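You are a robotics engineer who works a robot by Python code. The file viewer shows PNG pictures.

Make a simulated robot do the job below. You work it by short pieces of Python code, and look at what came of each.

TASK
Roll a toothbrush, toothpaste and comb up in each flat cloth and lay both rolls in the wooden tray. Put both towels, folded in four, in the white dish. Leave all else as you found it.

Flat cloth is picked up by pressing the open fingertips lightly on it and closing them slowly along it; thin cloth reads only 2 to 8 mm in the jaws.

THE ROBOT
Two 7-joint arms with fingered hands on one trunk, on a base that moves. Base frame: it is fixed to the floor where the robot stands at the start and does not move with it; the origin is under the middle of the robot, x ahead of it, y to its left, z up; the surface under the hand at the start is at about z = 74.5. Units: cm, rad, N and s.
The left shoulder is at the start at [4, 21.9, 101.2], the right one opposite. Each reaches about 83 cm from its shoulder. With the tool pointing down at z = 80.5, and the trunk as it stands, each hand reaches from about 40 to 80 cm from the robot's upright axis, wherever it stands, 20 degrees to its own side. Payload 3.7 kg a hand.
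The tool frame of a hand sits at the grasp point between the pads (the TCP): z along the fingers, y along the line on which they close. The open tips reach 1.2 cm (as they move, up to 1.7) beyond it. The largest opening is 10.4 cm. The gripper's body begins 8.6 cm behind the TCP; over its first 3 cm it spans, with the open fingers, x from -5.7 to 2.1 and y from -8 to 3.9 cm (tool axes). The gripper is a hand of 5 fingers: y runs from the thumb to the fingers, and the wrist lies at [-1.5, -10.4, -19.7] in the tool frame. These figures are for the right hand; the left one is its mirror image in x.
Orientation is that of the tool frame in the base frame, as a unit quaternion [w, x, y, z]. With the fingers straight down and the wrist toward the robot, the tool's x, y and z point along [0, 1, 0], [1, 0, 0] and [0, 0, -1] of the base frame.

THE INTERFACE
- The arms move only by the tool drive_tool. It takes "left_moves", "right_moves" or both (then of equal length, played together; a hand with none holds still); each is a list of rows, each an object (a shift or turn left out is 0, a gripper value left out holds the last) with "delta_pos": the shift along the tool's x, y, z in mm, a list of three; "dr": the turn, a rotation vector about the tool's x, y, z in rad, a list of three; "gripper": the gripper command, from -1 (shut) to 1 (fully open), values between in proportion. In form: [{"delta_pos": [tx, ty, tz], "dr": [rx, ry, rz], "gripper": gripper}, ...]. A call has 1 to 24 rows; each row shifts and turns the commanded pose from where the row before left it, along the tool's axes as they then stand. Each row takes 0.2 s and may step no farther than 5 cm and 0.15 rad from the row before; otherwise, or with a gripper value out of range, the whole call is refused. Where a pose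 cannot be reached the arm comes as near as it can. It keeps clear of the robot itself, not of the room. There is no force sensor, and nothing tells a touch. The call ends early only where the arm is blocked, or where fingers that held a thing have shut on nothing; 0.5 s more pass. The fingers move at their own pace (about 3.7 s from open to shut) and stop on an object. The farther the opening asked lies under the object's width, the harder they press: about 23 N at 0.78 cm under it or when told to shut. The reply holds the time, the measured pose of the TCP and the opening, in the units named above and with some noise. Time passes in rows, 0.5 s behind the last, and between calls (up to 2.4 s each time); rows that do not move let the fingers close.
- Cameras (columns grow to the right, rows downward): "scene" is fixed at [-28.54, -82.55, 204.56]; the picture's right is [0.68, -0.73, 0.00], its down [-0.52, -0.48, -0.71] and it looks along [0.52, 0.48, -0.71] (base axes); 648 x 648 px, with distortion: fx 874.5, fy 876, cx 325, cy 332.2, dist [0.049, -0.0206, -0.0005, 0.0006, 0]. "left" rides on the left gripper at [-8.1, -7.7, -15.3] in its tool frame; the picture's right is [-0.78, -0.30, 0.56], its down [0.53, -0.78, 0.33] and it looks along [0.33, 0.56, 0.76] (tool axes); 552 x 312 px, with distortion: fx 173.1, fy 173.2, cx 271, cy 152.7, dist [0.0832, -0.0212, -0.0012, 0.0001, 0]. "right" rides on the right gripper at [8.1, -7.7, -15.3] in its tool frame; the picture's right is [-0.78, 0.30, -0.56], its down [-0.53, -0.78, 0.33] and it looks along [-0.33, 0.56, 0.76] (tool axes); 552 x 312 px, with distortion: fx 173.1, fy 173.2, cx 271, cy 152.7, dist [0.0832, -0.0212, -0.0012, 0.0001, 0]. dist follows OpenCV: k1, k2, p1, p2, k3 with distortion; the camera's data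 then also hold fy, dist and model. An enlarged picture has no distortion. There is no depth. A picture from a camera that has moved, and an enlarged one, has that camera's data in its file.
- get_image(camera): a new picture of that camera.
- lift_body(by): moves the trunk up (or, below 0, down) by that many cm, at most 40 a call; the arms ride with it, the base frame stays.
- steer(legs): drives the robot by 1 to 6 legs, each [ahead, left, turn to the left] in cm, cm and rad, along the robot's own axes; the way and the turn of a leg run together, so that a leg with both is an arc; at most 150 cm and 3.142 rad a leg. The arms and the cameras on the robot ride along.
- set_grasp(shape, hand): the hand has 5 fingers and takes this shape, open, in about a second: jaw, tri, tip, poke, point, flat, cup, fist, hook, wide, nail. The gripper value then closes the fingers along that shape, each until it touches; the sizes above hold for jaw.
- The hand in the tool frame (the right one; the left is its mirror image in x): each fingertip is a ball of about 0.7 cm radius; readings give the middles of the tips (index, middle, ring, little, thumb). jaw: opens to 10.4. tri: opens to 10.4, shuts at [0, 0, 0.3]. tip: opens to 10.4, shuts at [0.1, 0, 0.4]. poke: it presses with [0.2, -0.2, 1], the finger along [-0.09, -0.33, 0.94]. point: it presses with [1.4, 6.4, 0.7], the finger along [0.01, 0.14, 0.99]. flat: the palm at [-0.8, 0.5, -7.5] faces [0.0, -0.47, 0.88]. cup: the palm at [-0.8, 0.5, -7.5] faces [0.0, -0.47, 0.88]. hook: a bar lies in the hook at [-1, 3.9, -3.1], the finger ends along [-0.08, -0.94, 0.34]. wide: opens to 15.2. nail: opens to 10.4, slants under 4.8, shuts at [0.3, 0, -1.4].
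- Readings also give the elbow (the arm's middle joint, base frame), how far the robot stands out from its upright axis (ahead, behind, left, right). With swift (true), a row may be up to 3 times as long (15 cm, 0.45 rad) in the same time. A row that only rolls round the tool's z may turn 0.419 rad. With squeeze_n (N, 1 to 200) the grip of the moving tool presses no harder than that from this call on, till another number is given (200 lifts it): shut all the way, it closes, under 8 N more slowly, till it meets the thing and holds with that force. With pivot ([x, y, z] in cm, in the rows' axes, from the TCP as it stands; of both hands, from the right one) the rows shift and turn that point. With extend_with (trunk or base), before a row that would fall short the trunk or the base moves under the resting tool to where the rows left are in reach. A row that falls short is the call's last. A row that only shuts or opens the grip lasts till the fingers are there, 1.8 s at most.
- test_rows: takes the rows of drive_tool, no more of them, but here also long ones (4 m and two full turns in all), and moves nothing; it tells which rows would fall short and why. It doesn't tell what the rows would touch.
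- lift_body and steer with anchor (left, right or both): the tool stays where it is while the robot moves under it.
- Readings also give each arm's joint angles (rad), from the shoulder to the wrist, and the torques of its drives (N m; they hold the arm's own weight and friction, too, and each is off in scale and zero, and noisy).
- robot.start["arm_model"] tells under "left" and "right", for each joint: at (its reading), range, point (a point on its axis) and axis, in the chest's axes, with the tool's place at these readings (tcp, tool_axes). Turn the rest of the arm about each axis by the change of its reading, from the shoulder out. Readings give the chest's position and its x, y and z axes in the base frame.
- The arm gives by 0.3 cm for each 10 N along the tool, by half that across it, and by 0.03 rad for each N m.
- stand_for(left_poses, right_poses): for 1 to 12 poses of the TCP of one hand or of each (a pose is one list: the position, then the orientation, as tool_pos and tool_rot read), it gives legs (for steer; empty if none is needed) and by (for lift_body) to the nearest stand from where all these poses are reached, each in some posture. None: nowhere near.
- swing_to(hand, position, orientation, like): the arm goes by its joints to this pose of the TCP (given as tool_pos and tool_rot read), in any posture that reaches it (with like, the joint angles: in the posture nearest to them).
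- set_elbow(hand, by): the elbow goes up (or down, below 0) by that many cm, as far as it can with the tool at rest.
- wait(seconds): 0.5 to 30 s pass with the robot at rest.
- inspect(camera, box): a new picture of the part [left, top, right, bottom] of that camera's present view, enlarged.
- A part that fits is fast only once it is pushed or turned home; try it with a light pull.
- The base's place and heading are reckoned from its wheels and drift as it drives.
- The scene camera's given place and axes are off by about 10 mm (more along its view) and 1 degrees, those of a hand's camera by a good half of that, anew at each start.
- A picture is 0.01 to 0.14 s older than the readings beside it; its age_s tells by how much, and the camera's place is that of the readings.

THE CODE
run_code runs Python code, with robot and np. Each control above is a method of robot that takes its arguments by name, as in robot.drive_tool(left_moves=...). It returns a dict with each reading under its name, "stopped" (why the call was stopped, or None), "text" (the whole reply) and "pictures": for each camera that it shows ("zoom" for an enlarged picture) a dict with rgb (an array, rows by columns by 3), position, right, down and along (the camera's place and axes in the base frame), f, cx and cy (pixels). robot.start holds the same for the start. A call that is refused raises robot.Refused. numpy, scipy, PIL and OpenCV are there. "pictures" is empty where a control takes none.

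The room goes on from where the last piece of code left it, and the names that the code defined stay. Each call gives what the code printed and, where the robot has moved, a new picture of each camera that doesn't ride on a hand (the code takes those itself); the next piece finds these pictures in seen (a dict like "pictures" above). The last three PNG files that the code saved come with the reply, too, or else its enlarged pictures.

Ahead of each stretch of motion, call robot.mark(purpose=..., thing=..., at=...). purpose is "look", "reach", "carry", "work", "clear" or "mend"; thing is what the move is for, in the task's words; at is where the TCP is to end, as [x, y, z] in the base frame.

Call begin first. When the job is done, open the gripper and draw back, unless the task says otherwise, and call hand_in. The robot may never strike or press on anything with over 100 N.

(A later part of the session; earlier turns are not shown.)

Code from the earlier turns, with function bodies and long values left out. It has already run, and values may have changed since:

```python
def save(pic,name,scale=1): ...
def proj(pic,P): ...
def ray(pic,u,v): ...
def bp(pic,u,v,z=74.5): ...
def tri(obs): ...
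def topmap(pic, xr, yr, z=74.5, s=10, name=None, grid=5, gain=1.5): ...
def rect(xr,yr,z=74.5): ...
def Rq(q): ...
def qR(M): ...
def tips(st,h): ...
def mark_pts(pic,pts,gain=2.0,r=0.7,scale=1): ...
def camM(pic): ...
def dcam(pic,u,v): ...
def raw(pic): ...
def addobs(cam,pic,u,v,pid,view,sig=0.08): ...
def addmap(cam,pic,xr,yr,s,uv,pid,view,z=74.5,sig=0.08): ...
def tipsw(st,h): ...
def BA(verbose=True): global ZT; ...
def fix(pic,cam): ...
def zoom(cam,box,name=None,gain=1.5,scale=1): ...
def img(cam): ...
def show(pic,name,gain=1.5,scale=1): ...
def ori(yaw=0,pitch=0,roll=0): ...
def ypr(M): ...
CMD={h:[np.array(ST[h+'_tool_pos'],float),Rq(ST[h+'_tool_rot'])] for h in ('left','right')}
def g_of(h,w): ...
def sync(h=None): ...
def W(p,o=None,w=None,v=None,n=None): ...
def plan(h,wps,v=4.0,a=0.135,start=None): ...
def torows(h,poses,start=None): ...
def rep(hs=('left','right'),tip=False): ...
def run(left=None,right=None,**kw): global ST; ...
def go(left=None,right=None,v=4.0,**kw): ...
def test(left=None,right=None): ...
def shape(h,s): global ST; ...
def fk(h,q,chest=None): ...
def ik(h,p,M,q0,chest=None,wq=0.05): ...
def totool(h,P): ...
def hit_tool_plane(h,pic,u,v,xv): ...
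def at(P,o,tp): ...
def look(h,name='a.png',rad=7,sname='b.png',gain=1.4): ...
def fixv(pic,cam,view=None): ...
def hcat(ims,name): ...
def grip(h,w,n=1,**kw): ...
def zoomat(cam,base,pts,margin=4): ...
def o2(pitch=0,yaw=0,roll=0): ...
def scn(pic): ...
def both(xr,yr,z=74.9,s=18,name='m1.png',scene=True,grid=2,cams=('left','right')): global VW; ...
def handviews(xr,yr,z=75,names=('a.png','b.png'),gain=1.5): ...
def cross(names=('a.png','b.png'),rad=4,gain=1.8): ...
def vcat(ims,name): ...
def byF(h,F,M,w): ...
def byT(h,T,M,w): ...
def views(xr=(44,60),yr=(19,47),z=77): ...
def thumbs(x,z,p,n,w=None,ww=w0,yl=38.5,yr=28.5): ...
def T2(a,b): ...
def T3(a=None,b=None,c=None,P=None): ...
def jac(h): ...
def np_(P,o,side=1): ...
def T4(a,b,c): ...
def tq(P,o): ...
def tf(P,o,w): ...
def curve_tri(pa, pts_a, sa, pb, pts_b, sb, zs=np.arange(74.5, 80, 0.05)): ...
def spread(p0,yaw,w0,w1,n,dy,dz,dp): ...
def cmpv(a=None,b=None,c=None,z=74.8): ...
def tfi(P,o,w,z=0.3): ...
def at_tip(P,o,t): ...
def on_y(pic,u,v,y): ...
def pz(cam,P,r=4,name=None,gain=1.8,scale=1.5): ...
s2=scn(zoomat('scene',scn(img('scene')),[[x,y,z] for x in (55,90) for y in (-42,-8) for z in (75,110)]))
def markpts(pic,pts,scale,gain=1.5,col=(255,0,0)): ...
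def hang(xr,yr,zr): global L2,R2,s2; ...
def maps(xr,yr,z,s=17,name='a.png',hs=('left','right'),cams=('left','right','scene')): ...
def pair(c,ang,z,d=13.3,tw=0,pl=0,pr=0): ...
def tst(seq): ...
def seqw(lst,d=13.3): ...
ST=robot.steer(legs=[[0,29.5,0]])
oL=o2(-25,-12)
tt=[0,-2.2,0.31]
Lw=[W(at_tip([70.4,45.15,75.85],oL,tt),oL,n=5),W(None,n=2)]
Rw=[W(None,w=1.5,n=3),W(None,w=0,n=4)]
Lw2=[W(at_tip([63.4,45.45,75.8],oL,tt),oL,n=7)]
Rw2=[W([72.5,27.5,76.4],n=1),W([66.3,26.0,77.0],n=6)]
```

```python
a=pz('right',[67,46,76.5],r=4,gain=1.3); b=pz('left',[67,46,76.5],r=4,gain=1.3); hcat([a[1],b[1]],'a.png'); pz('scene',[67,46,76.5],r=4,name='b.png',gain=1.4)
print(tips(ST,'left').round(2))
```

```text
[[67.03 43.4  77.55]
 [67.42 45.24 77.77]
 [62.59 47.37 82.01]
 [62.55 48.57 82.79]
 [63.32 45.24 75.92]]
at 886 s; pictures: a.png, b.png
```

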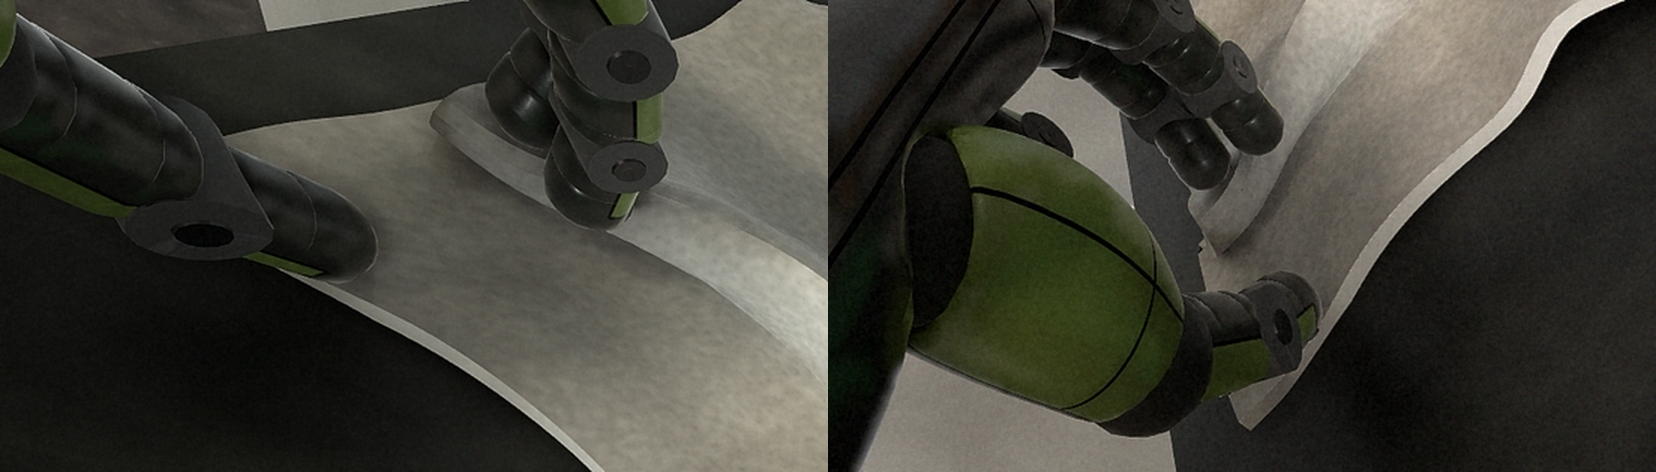

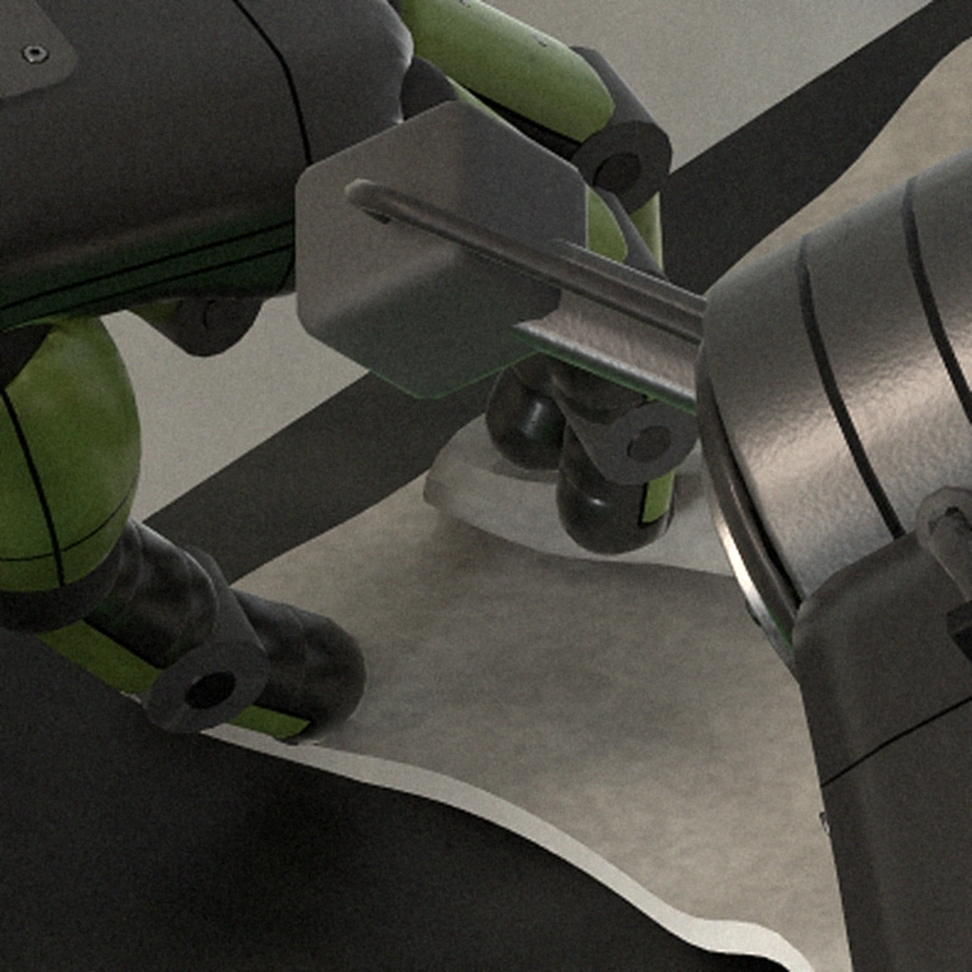

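```python
oL=o2(-34,-10)
Lw2=[W(at_tip([62.9,45.45,75.85],oL,tt),oL,n=2),W(at_tip([57,45.5,75.85],oL,tt),oL,n=6)]; Rw2=[W([65.8,25.9,77.0],n=2),W([60,25.5,77.0],n=6)]
test(Lw2,Rw2)
robot.mark(purpose='work',thing='grey towel',at=list(Lw2[-1]['p']))
go(left=Lw2,right=Rw2); rep(tip=True)
hang((55,72),(23,49),(75,78))
```

```text
every row is in reach
left fingertips at the last pose, as now bent (base frame): [[60.4, 43.7, 78.1], [60.7, 45.4, 78.3], [55.3, 47.5, 81.8], [55.0, 48.7, 82.4], [57.0, 45.3, 75.9]]
right fingertips at the last pose, as now bent (base frame): [[60.8, 26.4, 76.6], [61.1, 24.6, 76.8], [60.2, 22.8, 83.6], [60.3, 21.5, 84.1], [59.2, 25.2, 76.9]]
left pos [58.57 44.93 77.4 ] ypr [-12.1 -33.3   7.1] w 3.02 err [-0.05 -0.19  0.08] elb [34.61, 75.91, 96.69]
   q [1.414, 0.695, -1.868, 2.114, -0.037, -1.3, 1.66] tq [13.59, 1.03, 5.77, -0.08, -0.71, -0.17, -0.1]
   tips [[-0.97, 2.15, 0.4], [0.92, 2.2, 0.37], [2.48, -0.78, -5.51], [3.71, -0.74, -6.23], [0.0, -2.32, 0.31]]
right pos [59.99 25.38 76.99] ypr [14.  -0.4  0.3] w 0.64 err [-0.01 -0.12 -0.01] elb [35.8, -4.42, 97.79]
   q [1.436, 0.651, -1.541, 1.782, 0.918, -1.15, 1.014] tq [21.71, -0.8, 6.7, 0.85, -0.47, 0.44, 0.14]
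   tips [[0.92, 1.01, 0.41], [-0.92, 0.98, 0.3], [-2.41, -0.4, -6.65], [-3.66, -0.62, -7.13], [0.14, -0.76, 0.25]]
t 888.5 stopped None
at 889 s; pictures: scene, a.png, b.png, c.png
```

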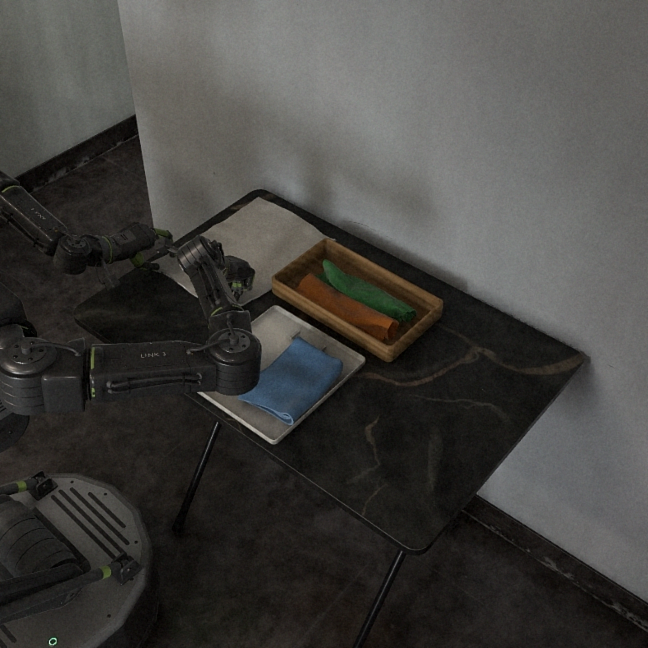

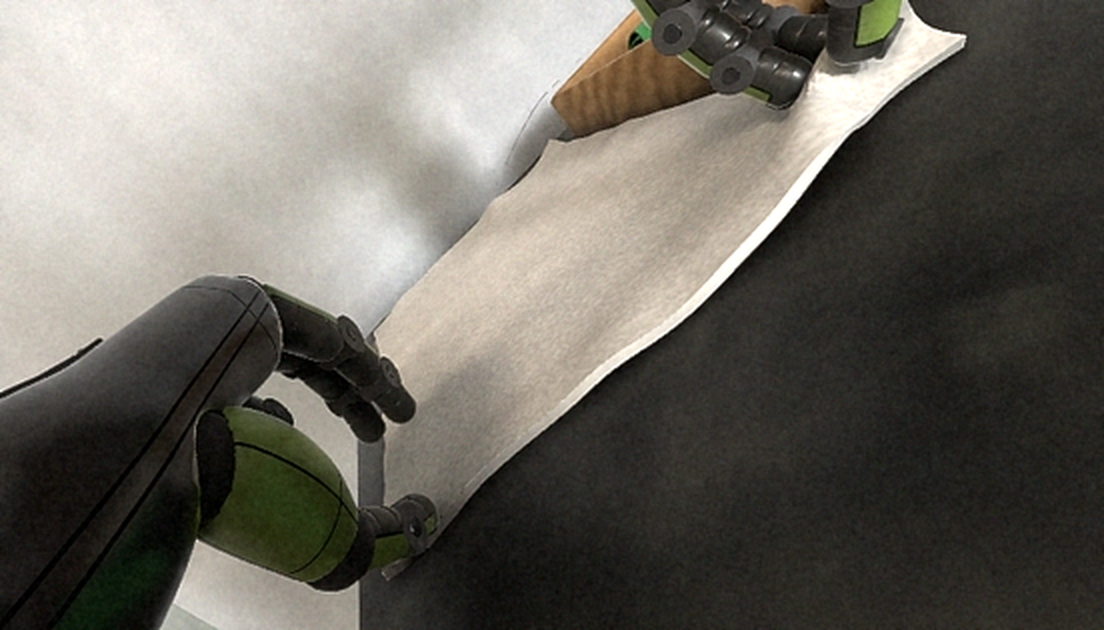

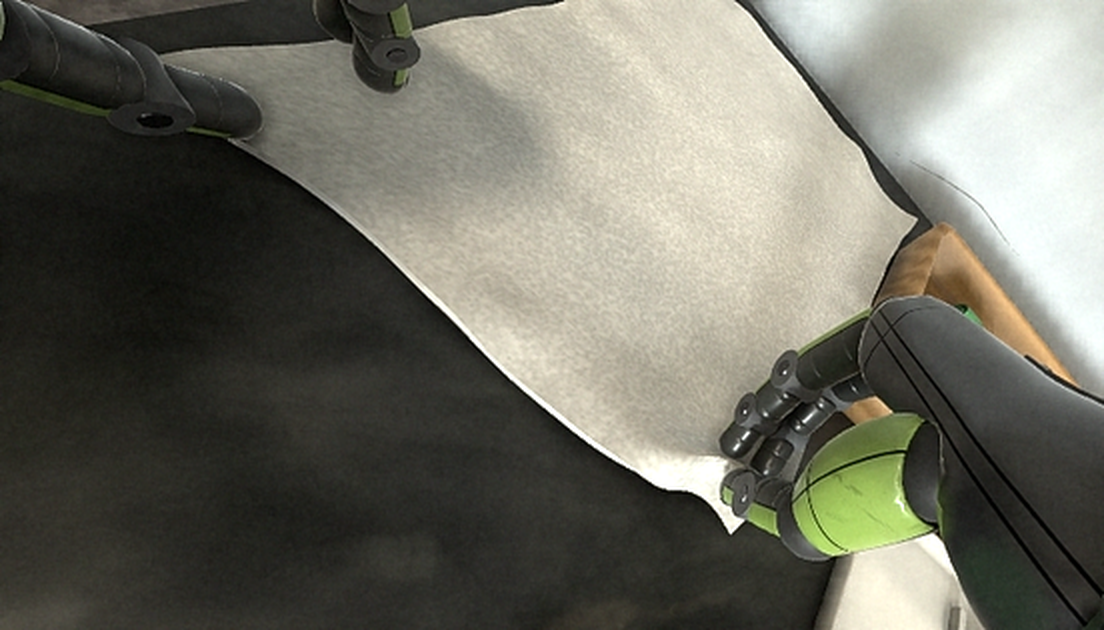

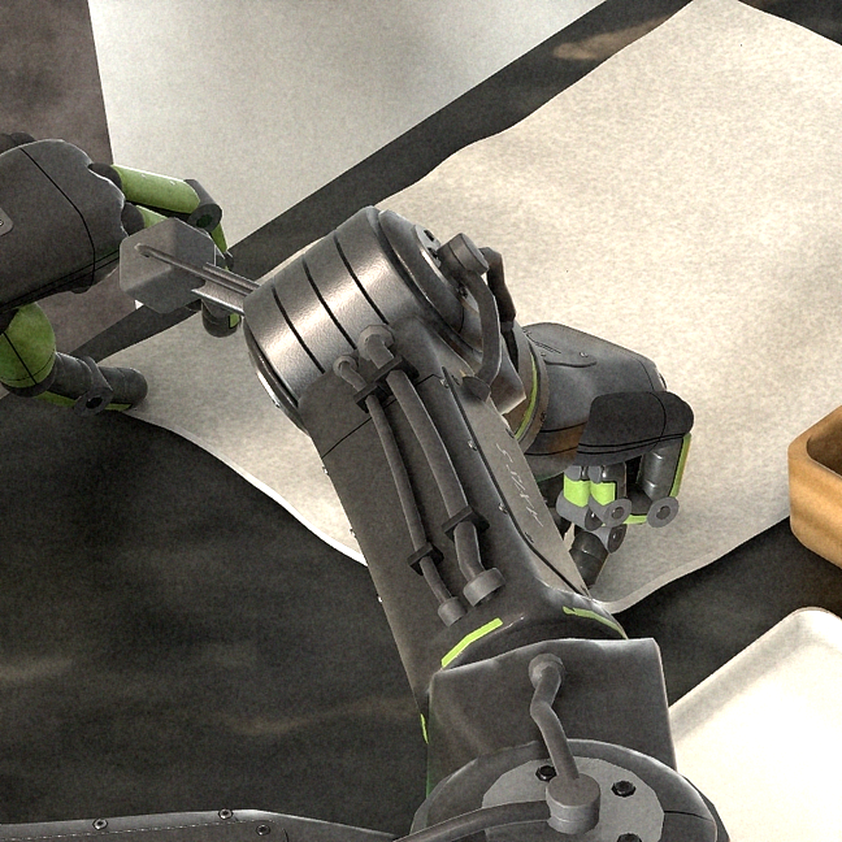

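```python
maps((52,72),(20,52),75.2,s=18)
print('left corner');cmpv((385,579),None,None,75.3);print('right corner',T3((965,38),(731,533)));cmpv((965,38),(731,533),None,75.6)
g=scn(zoomat('scene',scn(img('scene')),rect((54,98),(21,51),75))); topmap(g,(52,98),(16,54),75.2,14,name='b.png',grid=2,gain=1.3)
```

```text
left corner
[('L', array([55.81, 47.7 , 75.3 ]))]
right corner (array([58.11, 23.76, 75.61]), array([0.26, 0.26]))
[('L', array([57.92, 23.58, 75.6 ])), ('R', array([58.3 , 23.93, 75.6 ]))]
at 889 s; pictures: a.png, b.png
```

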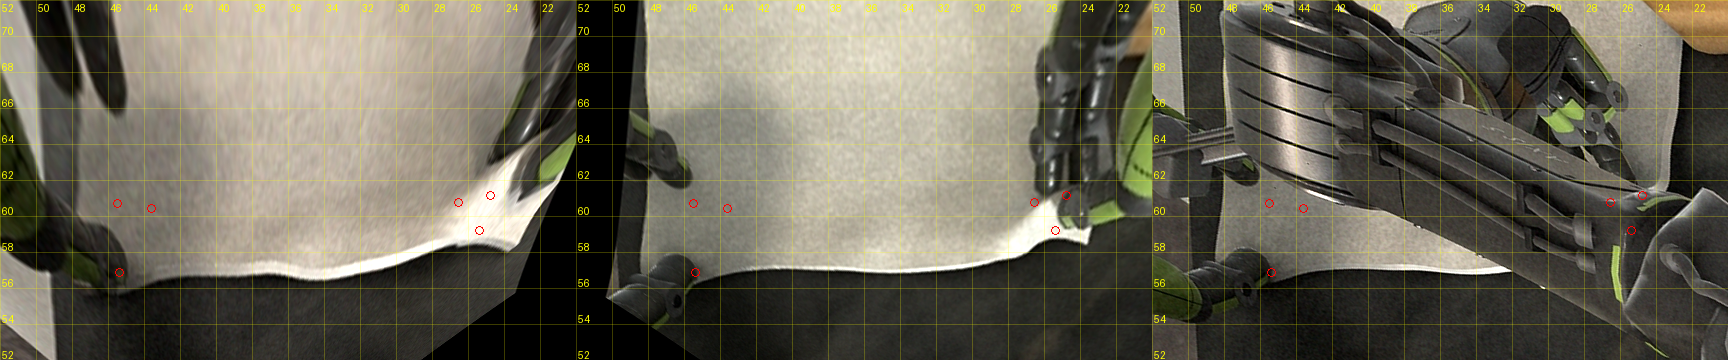

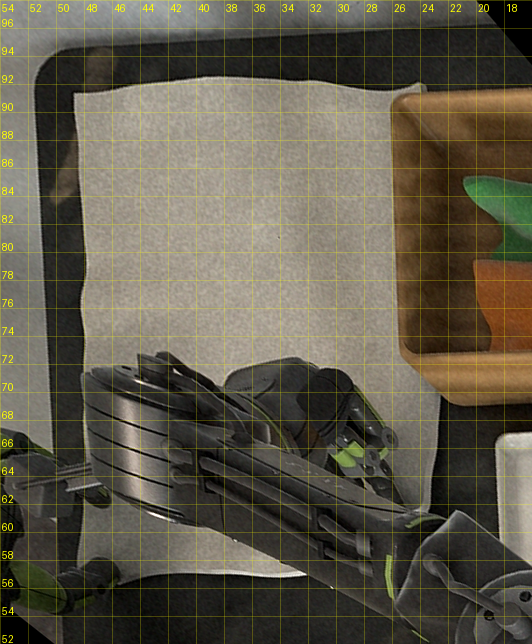

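```python
oL=o2(0,-8)
pL=at_tip([57.0,45.55,75.8],oL,tt); print(pL)
robot.mark(purpose='reach',thing='grey towel',at=list(pL))
go(left=[W(at_tip([57.0,45.55,75.85],o2(-17,-9),tt),o2(-17,-9),n=3),W(pL,oL,n=3)]); rep(('left',),tip=True)
e=ST['left_tool_pos'][2]-CMD['left'][0][2]
if 0.1<e<0.45:
    go(left=[W(None,w=1.5,n=3),W(None,w=0,n=4)],squeeze_n=11); rep(('left',),tip=True)
hang((54,66),(23,49),(75,78))
```

```text
[59.179 45.244 76.11 ]
left pos [59.23 45.02 76.28] ypr [-7.9  0.2 -0. ] w 2.99 err [ 0.05 -0.22  0.17] elb [36.4, 73.9, 101.81]
   q [1.6, 0.62, -1.778, 1.812, 0.927, -1.112, 1.26] tq [14.67, -0.29, 5.22, -0.77, -0.13, -0.15, -0.12]
   tips [[-0.97, 2.15, 0.4], [0.92, 2.2, 0.37], [2.48, -0.78, -5.51], [3.71, -0.74, -6.23], [0.1, -2.39, 0.3]]
t 890.3 stopped None
left pos [59.21 45.05 76.26] ypr [-7.9  0.   0.2] w 0.82 err [ 0.03 -0.19  0.15] elb [36.4, 73.9, 101.81]
   q [1.599, 0.621, -1.778, 1.815, 0.922, -1.112, 1.264] tq [15.09, 0.32, 5.46, -1.08, -0.33, -0.2, -0.16]
   tips [[-0.78, 0.95, 0.38], [0.84, 0.77, 0.29], [2.53, -0.48, -6.63], [3.63, -0.58, -7.13], [-0.09, -0.83, 0.05]]
t 892.9 stopped None
at 893 s; pictures: scene, a.png, b.png, c.png
```

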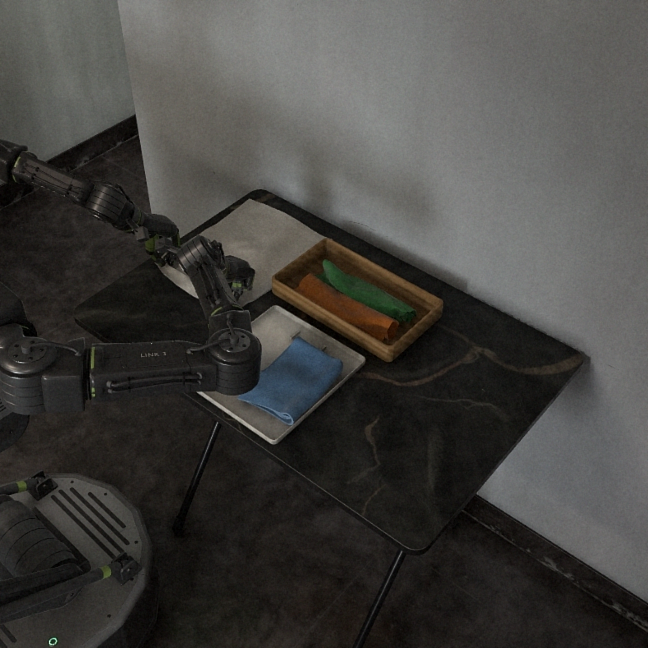

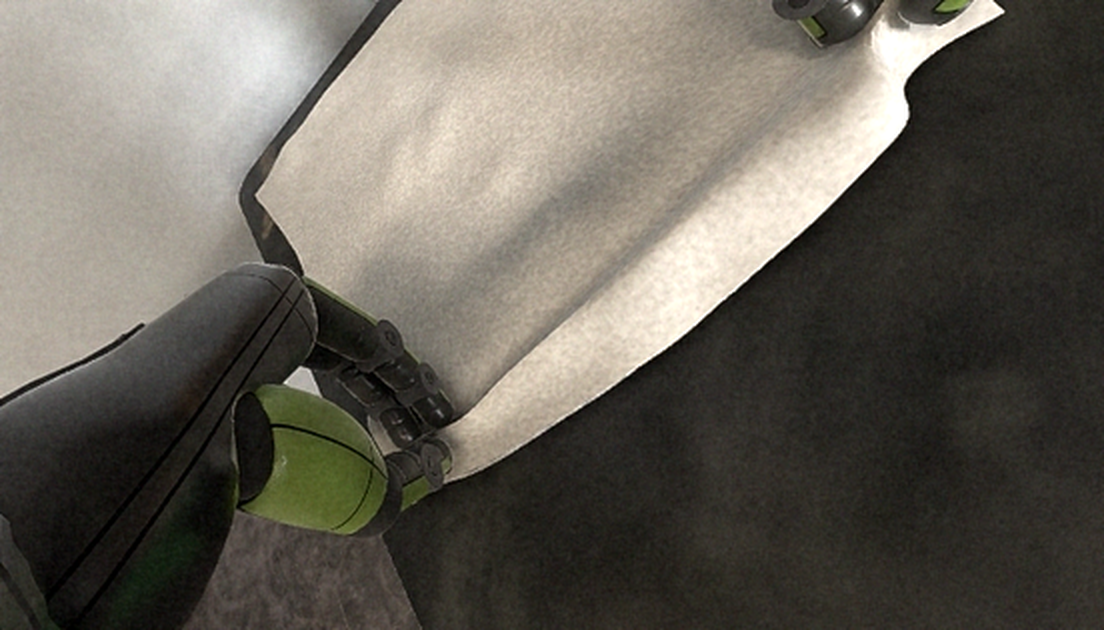

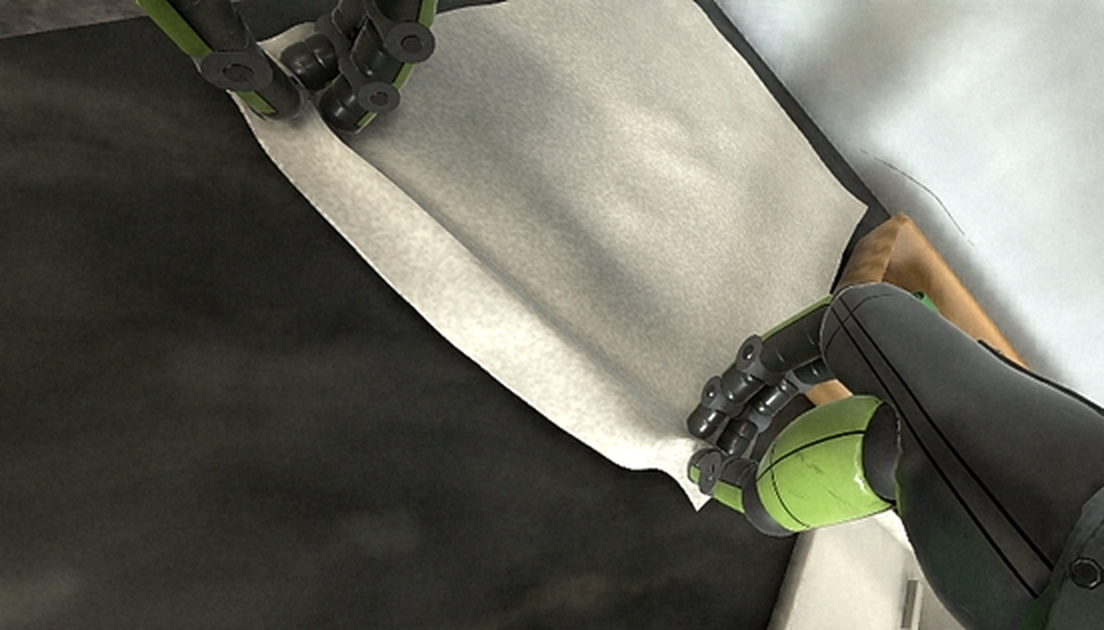

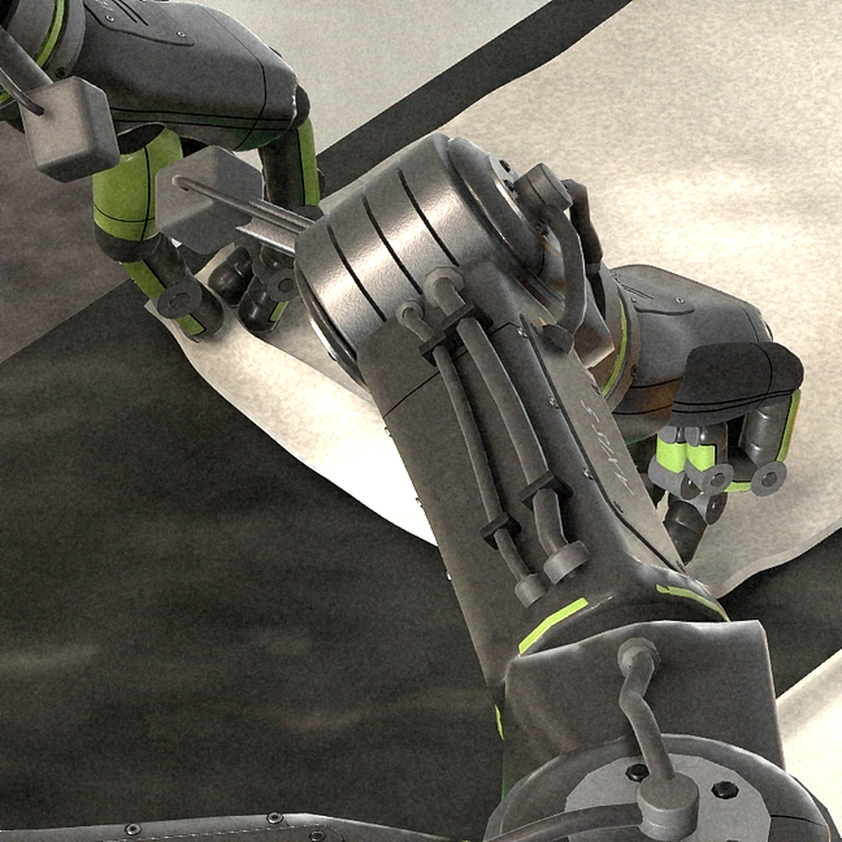

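```python
Lw=[W([59,45.2,79],o2(0,-8),n=2),W([57.5,45,91],o2(0,-8),n=5),W([52,44.9,104],o2(0,-8),n=5),W([45,44.8,111.3],o2(0,-8),n=6)]
Rw=[W([59.5,25.2,79],o2(0,13),n=2),W([57.5,24.6,90.6],o2(0,12),n=5),W([52,24.4,103.6],o2(0,10),n=5),W([45,24.3,110.9],o2(0,10),n=6)]
test(Lw,Rw)
robot.mark(purpose='carry',thing='grey towel',at=[45,44.8,111.3])
go(left=Lw,right=Rw); rep()
hang((40,52),(19,50),(75,112))
```

```text
every row is in reach
left fingertips at the last pose, as now bent (base frame): [[45.7, 43.6, 110.9], [45.8, 45.3, 111.0], [44.7, 47.0, 117.9], [44.8, 48.2, 118.4], [44.1, 44.5, 111.2]]
right fingertips at the last pose, as now bent (base frame): [[45.7, 25.1, 110.5], [46.0, 23.3, 110.5], [44.9, 21.4, 117.4], [44.9, 20.2, 117.9], [44.1, 24.0, 110.6]]
left pos [ 44.89  44.48 111.28] ypr [-8.1  0.1  0.4] w 0.72 err [-0.11 -0.32 -0.02] elb [29.72, 73.71, 119.32]
   q [2.283, 0.614, -1.372, 1.84, 1.719, -1.71, 1.131] tq [12.68, -0.95, 5.02, -4.43, -0.76, -0.12, -0.13]
right pos [ 44.89  24.08 110.83] ypr [10.  -0.2  0.5] w 0.6 err [-0.11 -0.22 -0.07] elb [30.8, -4.8, 116.59]
   q [2.171, 0.665, -1.239, 1.878, 1.67, -1.768, 1.093] tq [14.84, -1.45, 4.69, -2.88, -0.71, -0.11, 0.07]
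t 897.0 stopped None
at 900 s; pictures: scene, a.png, b.png, c.png
```

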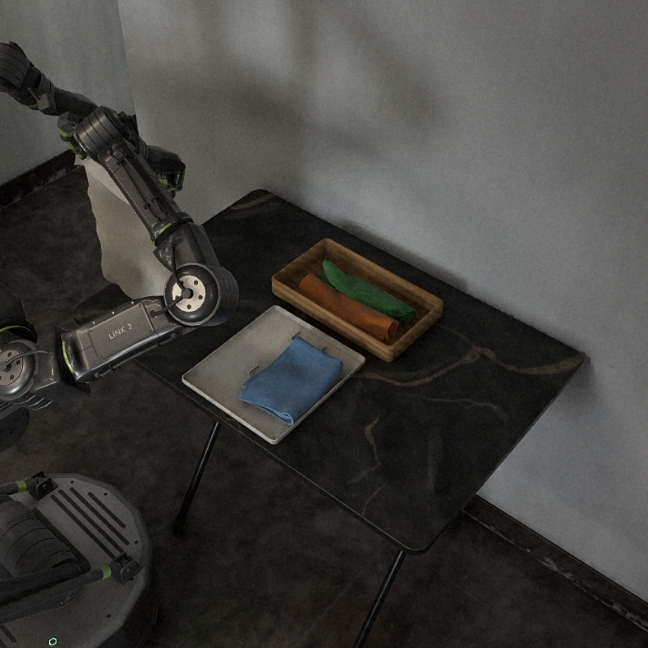

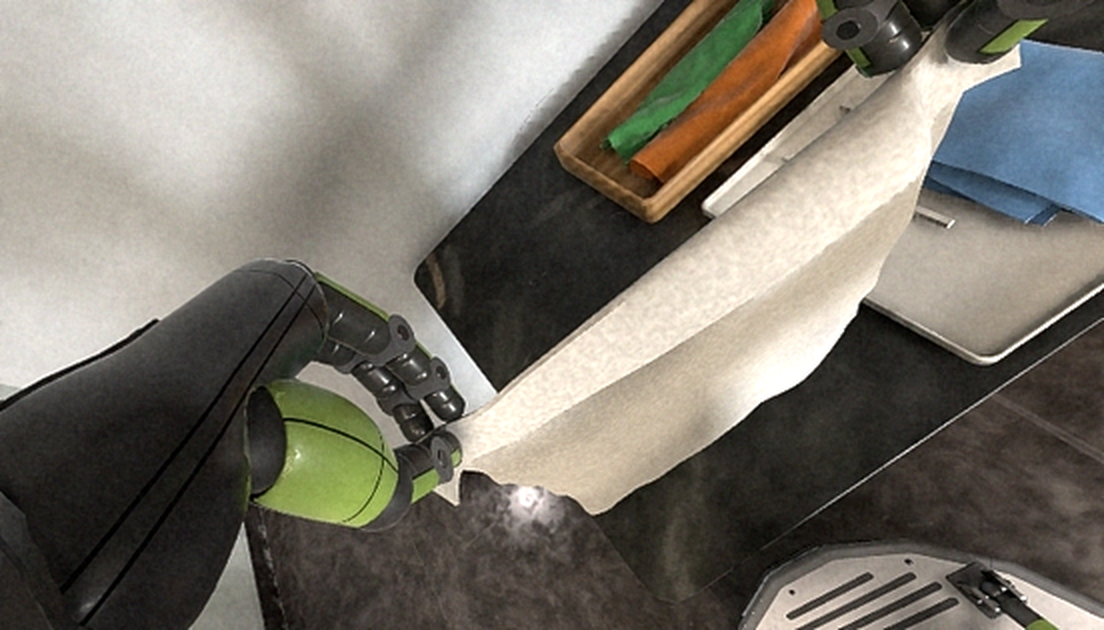

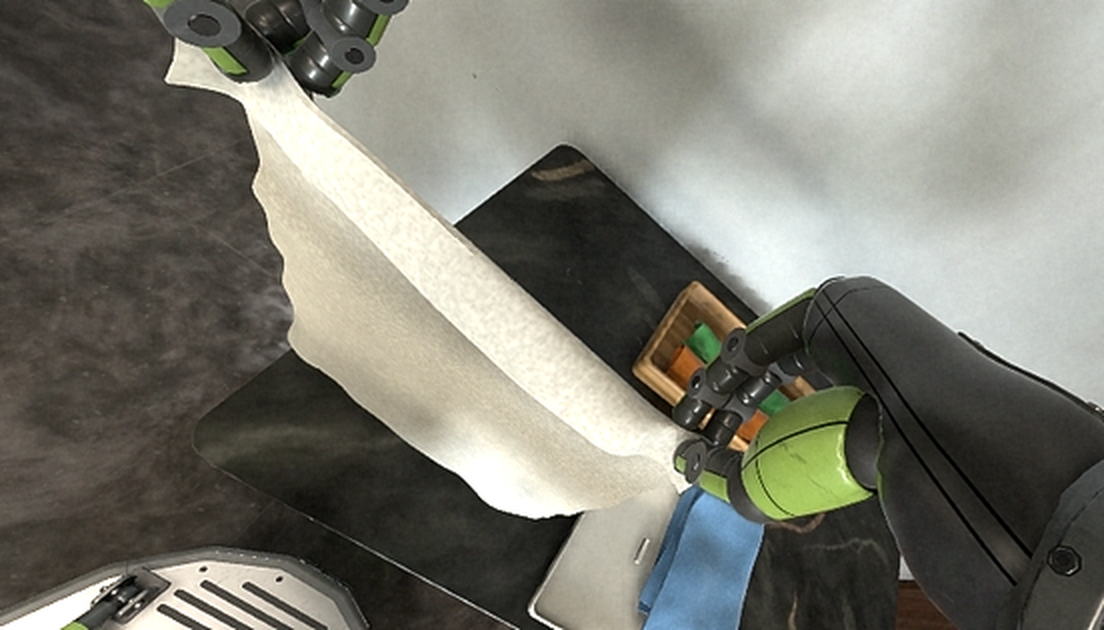

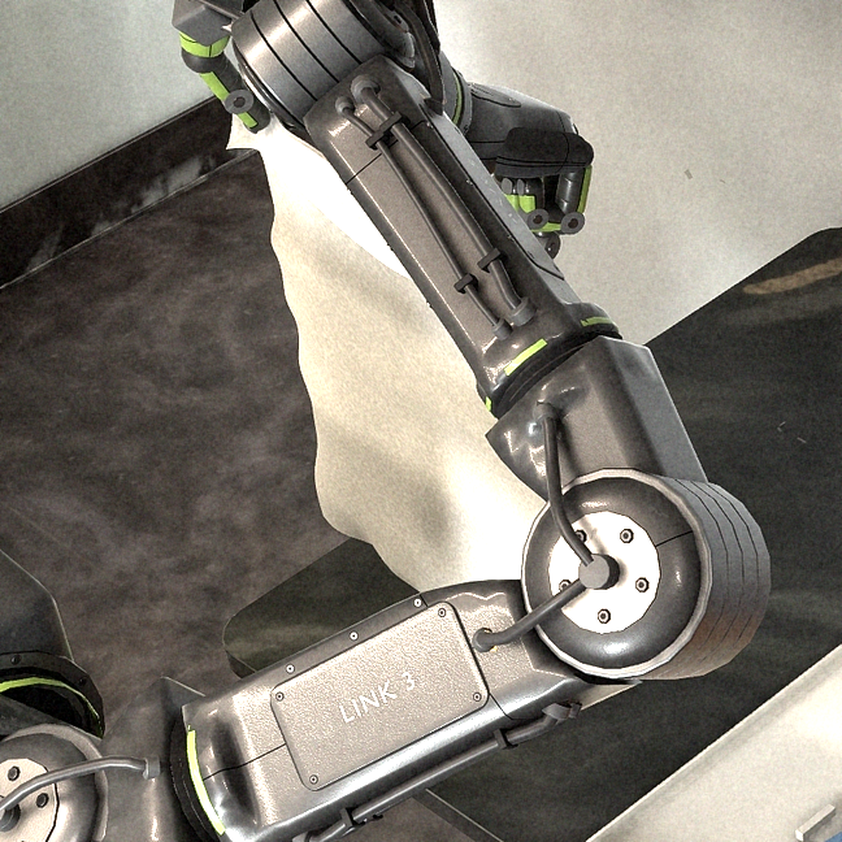

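```python
print('BL',T3((597,514),None,(335,527)),T3(None,(290,342),(335,527)))
print('TL',T3((457,505),None,(227,148)),T3(None,(166,79),(227,148)))
hang((40,52),(19,50),(75,85))
```

```text
BL (array([44.93, 47.47, 78.55]), array([0.35, 0.35])) (array([45.97, 48.94, 77.07]), array([0.16, 0.16]))
TL (array([ 42.69,  45.87, 109.46]), array([0.14, 0.14])) (array([ 42.95,  45.97, 109.34]), array([0.04, 0.04]))
at 900 s; pictures: a.png, b.png, c.png
```

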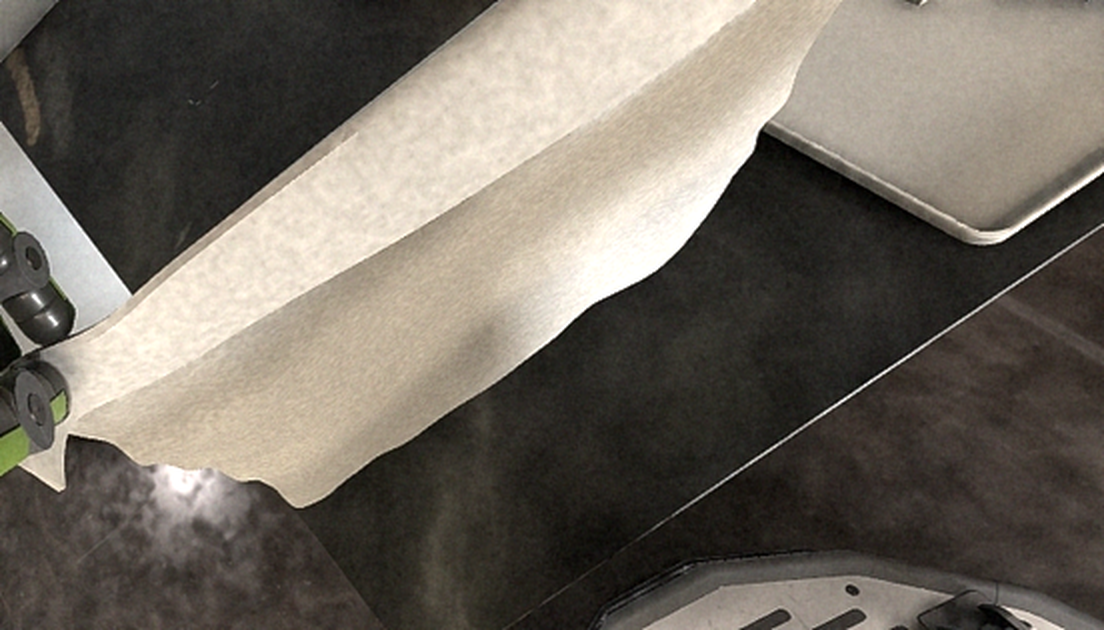

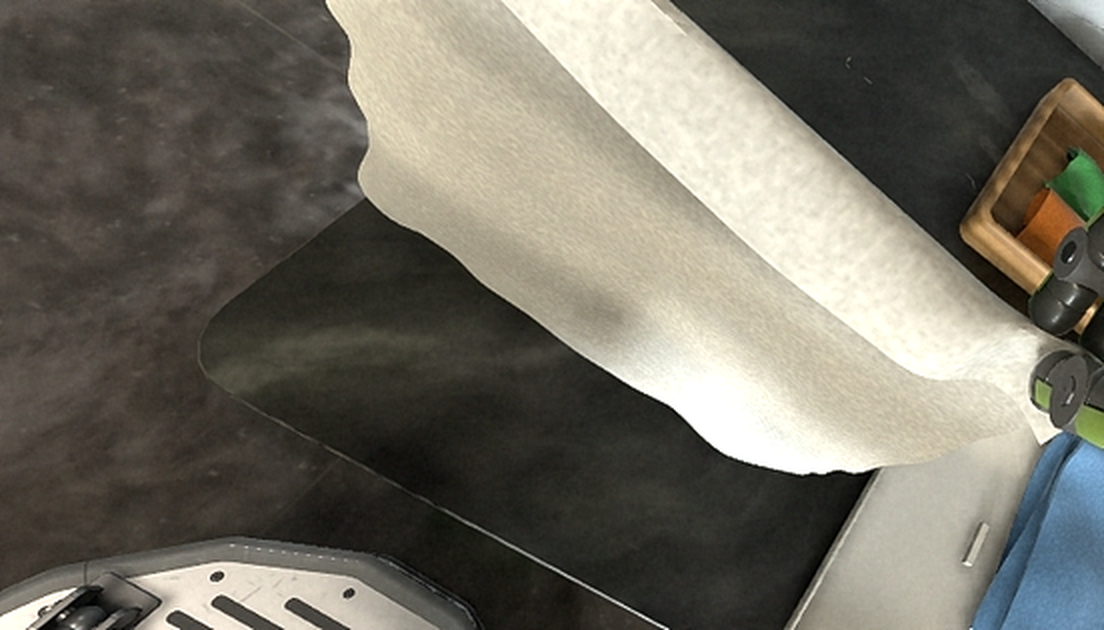

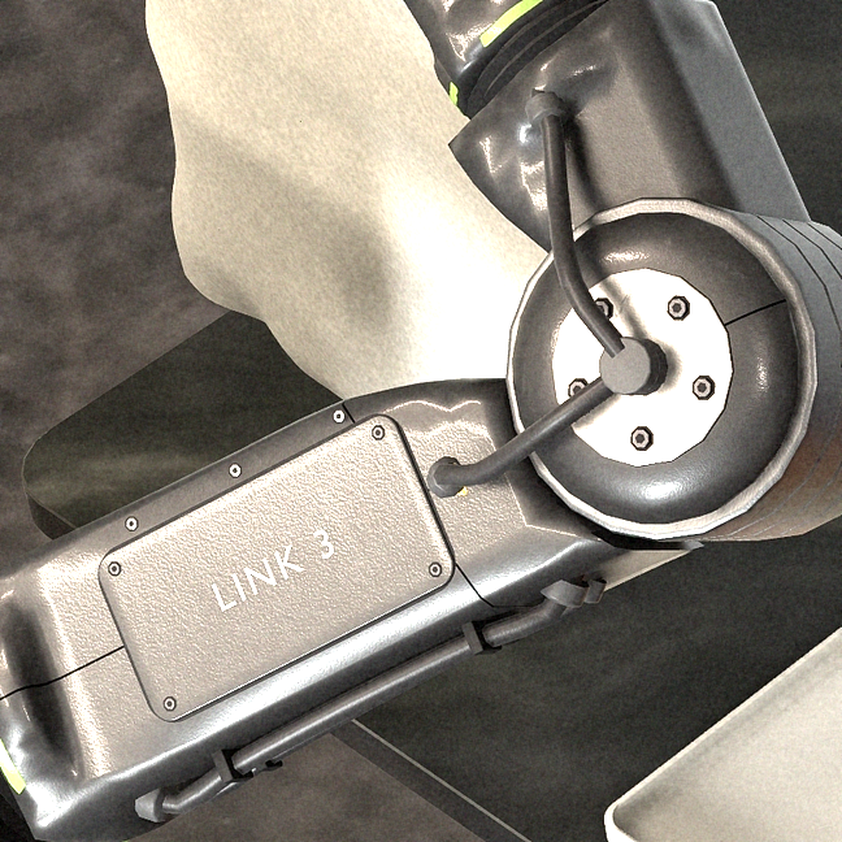

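```python
P=[(46.3,108.2,3),(50.5,106.1,3),(57,100.2,4),(65.3,91.6,6)]
Lw=[W([x,43.9,z],o2(0,-8),n=n) for x,z,n in P]
Rw=[W([x,23.3,z-0.4],o2(0,10),n=n) for x,z,n in P]
robot.mark(purpose='work',thing='grey towel',at=[65.3,43.9,91.6])
go(left=Lw,right=Rw); rep()
hang((42,66),(19,50),(75,90))
```

```text
left pos [65.21 43.51 91.59] ypr [-8.   0.2  0.1] w 0.72 err [-0.09 -0.39 -0.01] elb [37.6, 70.01, 108.68]
   q [1.829, 0.482, -1.627, 1.487, 1.288, -1.244, 0.929] tq [18.71, 1.67, 6.17, -2.46, -1.04, -0.06, -0.14]
right pos [65.25 23.08 91.08] ypr [10.2 -0.2  0.1] w 0.6 err [-0.05 -0.22 -0.12] elb [36.81, -2.7, 105.4]
   q [1.709, 0.588, -1.466, 1.531, 1.22, -1.29, 0.806] tq [22.51, 1.56, 6.08, -0.49, -1.04, 0.08, 0.1]
t 903.4 stopped None
at 904 s; pictures: scene, a.png, b.png, c.png
```

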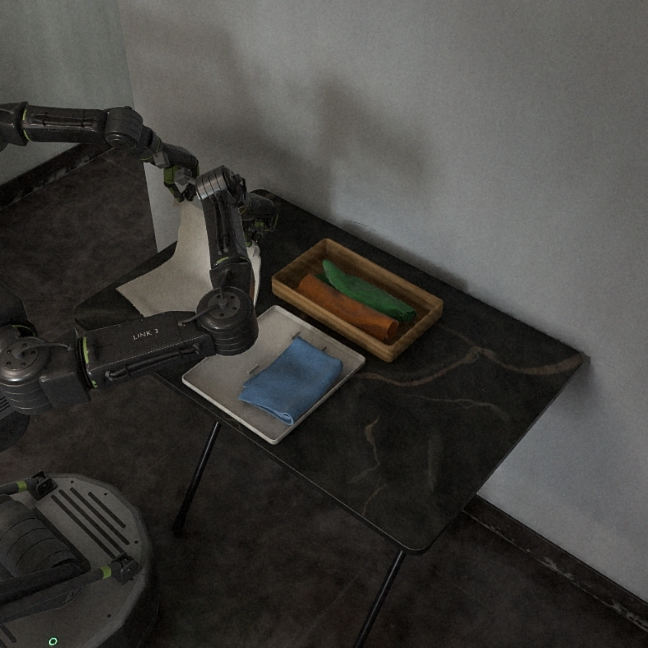

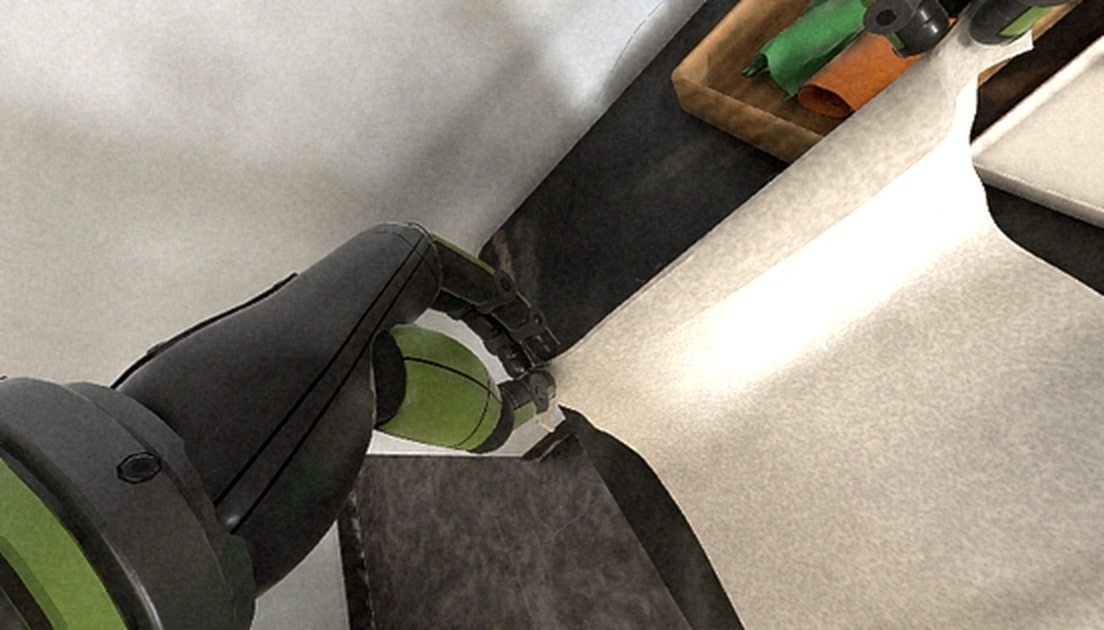

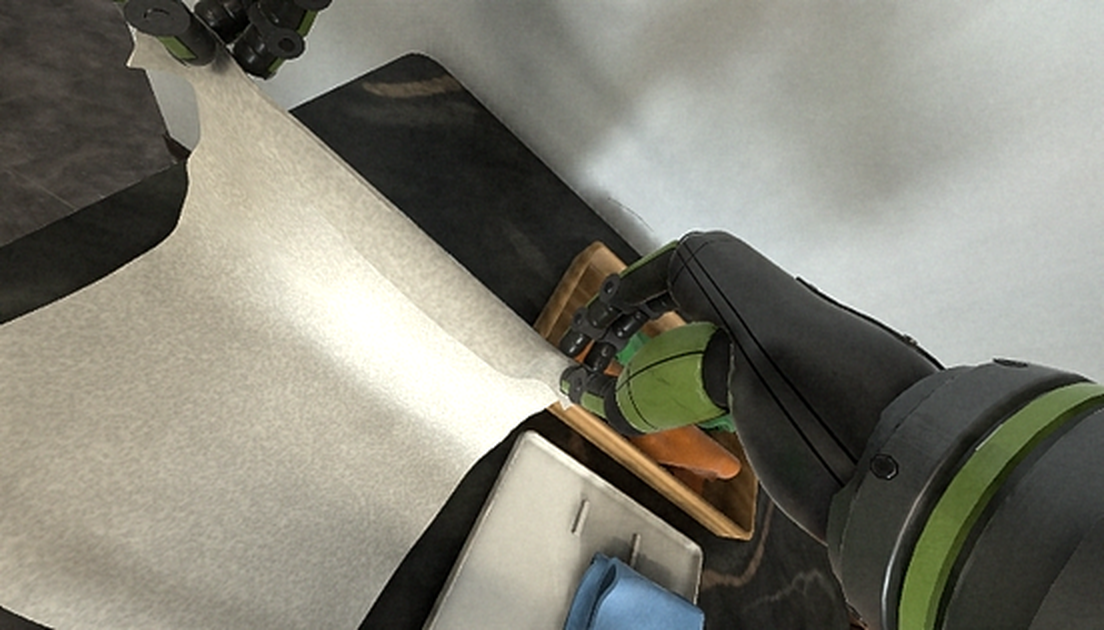

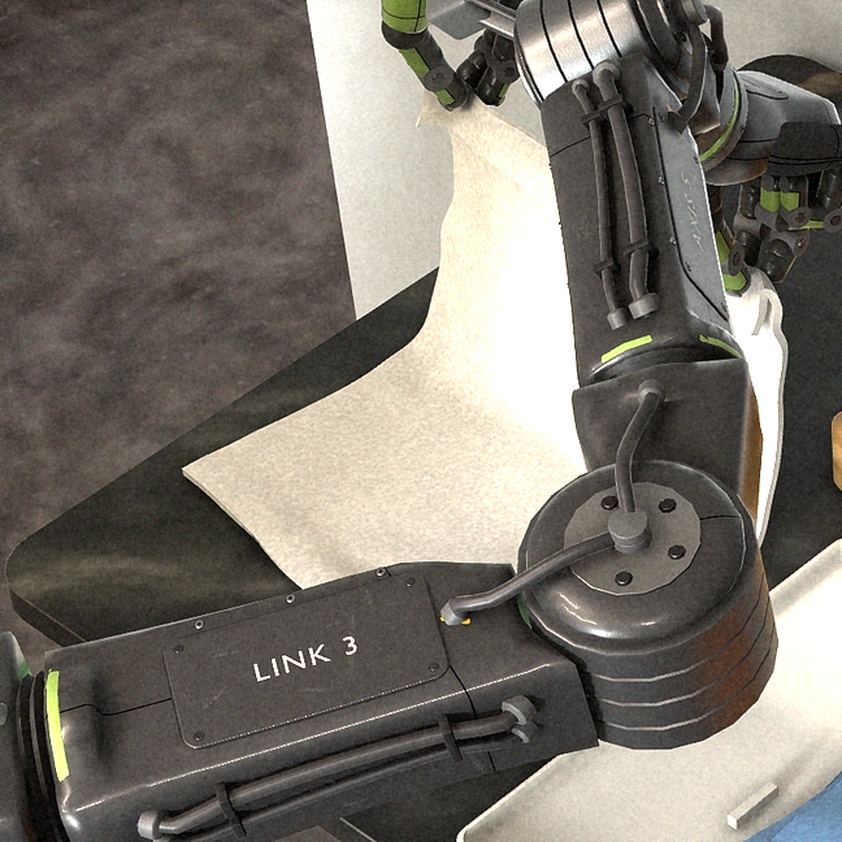

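```python
for c in [(183,470),(250,530),(303,588),(330,395),(410,343)]: print(c,bp(s2,c[0]/1.3,c[1]/1.3,75.2).round(2))
maps((38,68),(16,52),75.2,s=16)
```

```text
(183, 470) [46.7  47.04 75.2 ]
(250, 530) [46.21 40.91 75.2 ]
(303, 588) [45.34 35.61 75.2 ]
(330, 395) [55.72 46.14 75.2 ]
(410, 343) [61.41 46.34 75.2 ]
at 904 s; pictures: a.png
```

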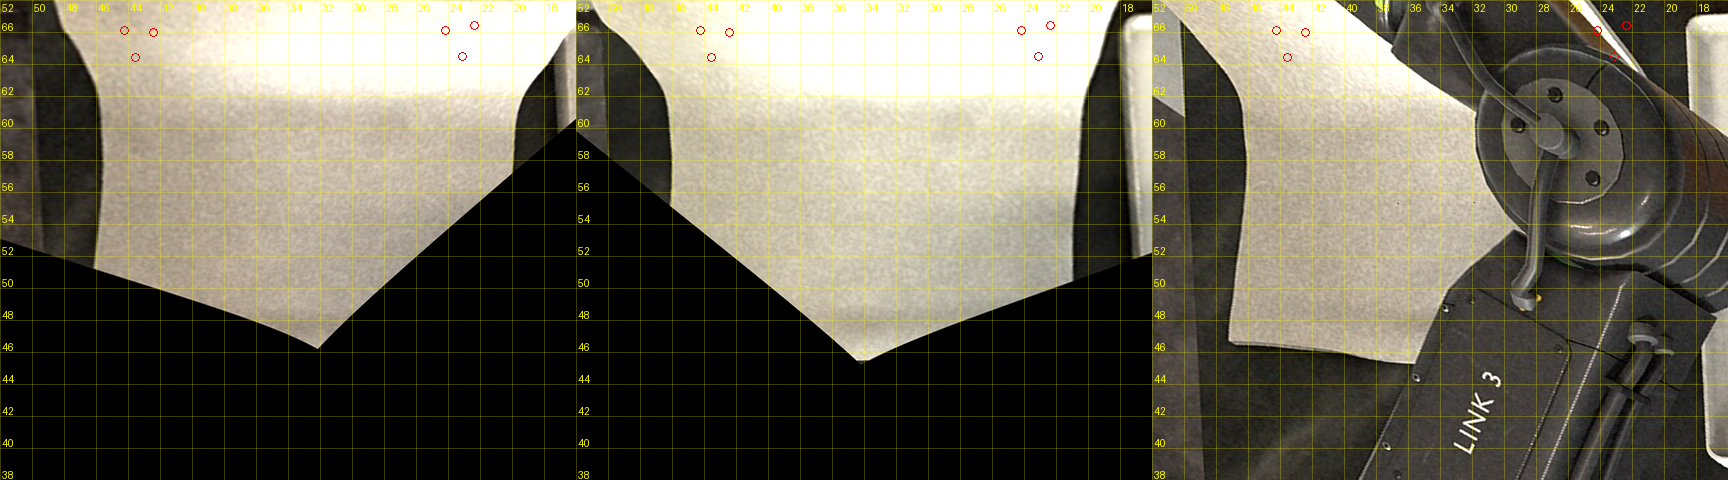

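```python
Lw=[W([57.8,44.2,88.7],o2(0,-8),n=4),W([51.6,44.5,83.3],o2(0,-8),n=4),W([49.3,44.6,79.8],o2(0,-8),n=3)]
Rw=[W([57.5,23.6,88.3],o2(0,10),n=4),W([51.0,23.9,82.9],o2(0,10),n=4),W([48.5,23.9,79.4],o2(0,10),n=3)]
robot.mark(purpose='work',thing='grey towel',at=[49.3,44.6,79.8])
go(left=Lw,right=Rw); rep()
hang((42,66),(19,49),(75,79))
```

```text
left pos [49.21 44.37 79.79] ypr [-7.8  0.1  0.2] w 0.72 err [-0.09 -0.23 -0.01] elb [34.92, 75.89, 104.18]
   q [1.696, 0.696, -1.773, 2.208, 0.923, -1.325, 1.496] tq [13.97, 0.08, 5.7, -1.69, -0.72, -0.54, -0.17]
right pos [48.44 23.75 79.33] ypr [10.1 -0.3  0.4] w 0.6 err [-0.06 -0.15 -0.07] elb [32.7, -8.51, 100.4]
   q [1.534, 0.815, -1.616, 2.265, 0.869, -1.356, 1.361] tq [16.2, 1.55, 5.21, 0.4, -0.79, -0.69, 0.09]
t 906.5 stopped None
at 907 s; pictures: scene, a.png, b.png, c.png
```

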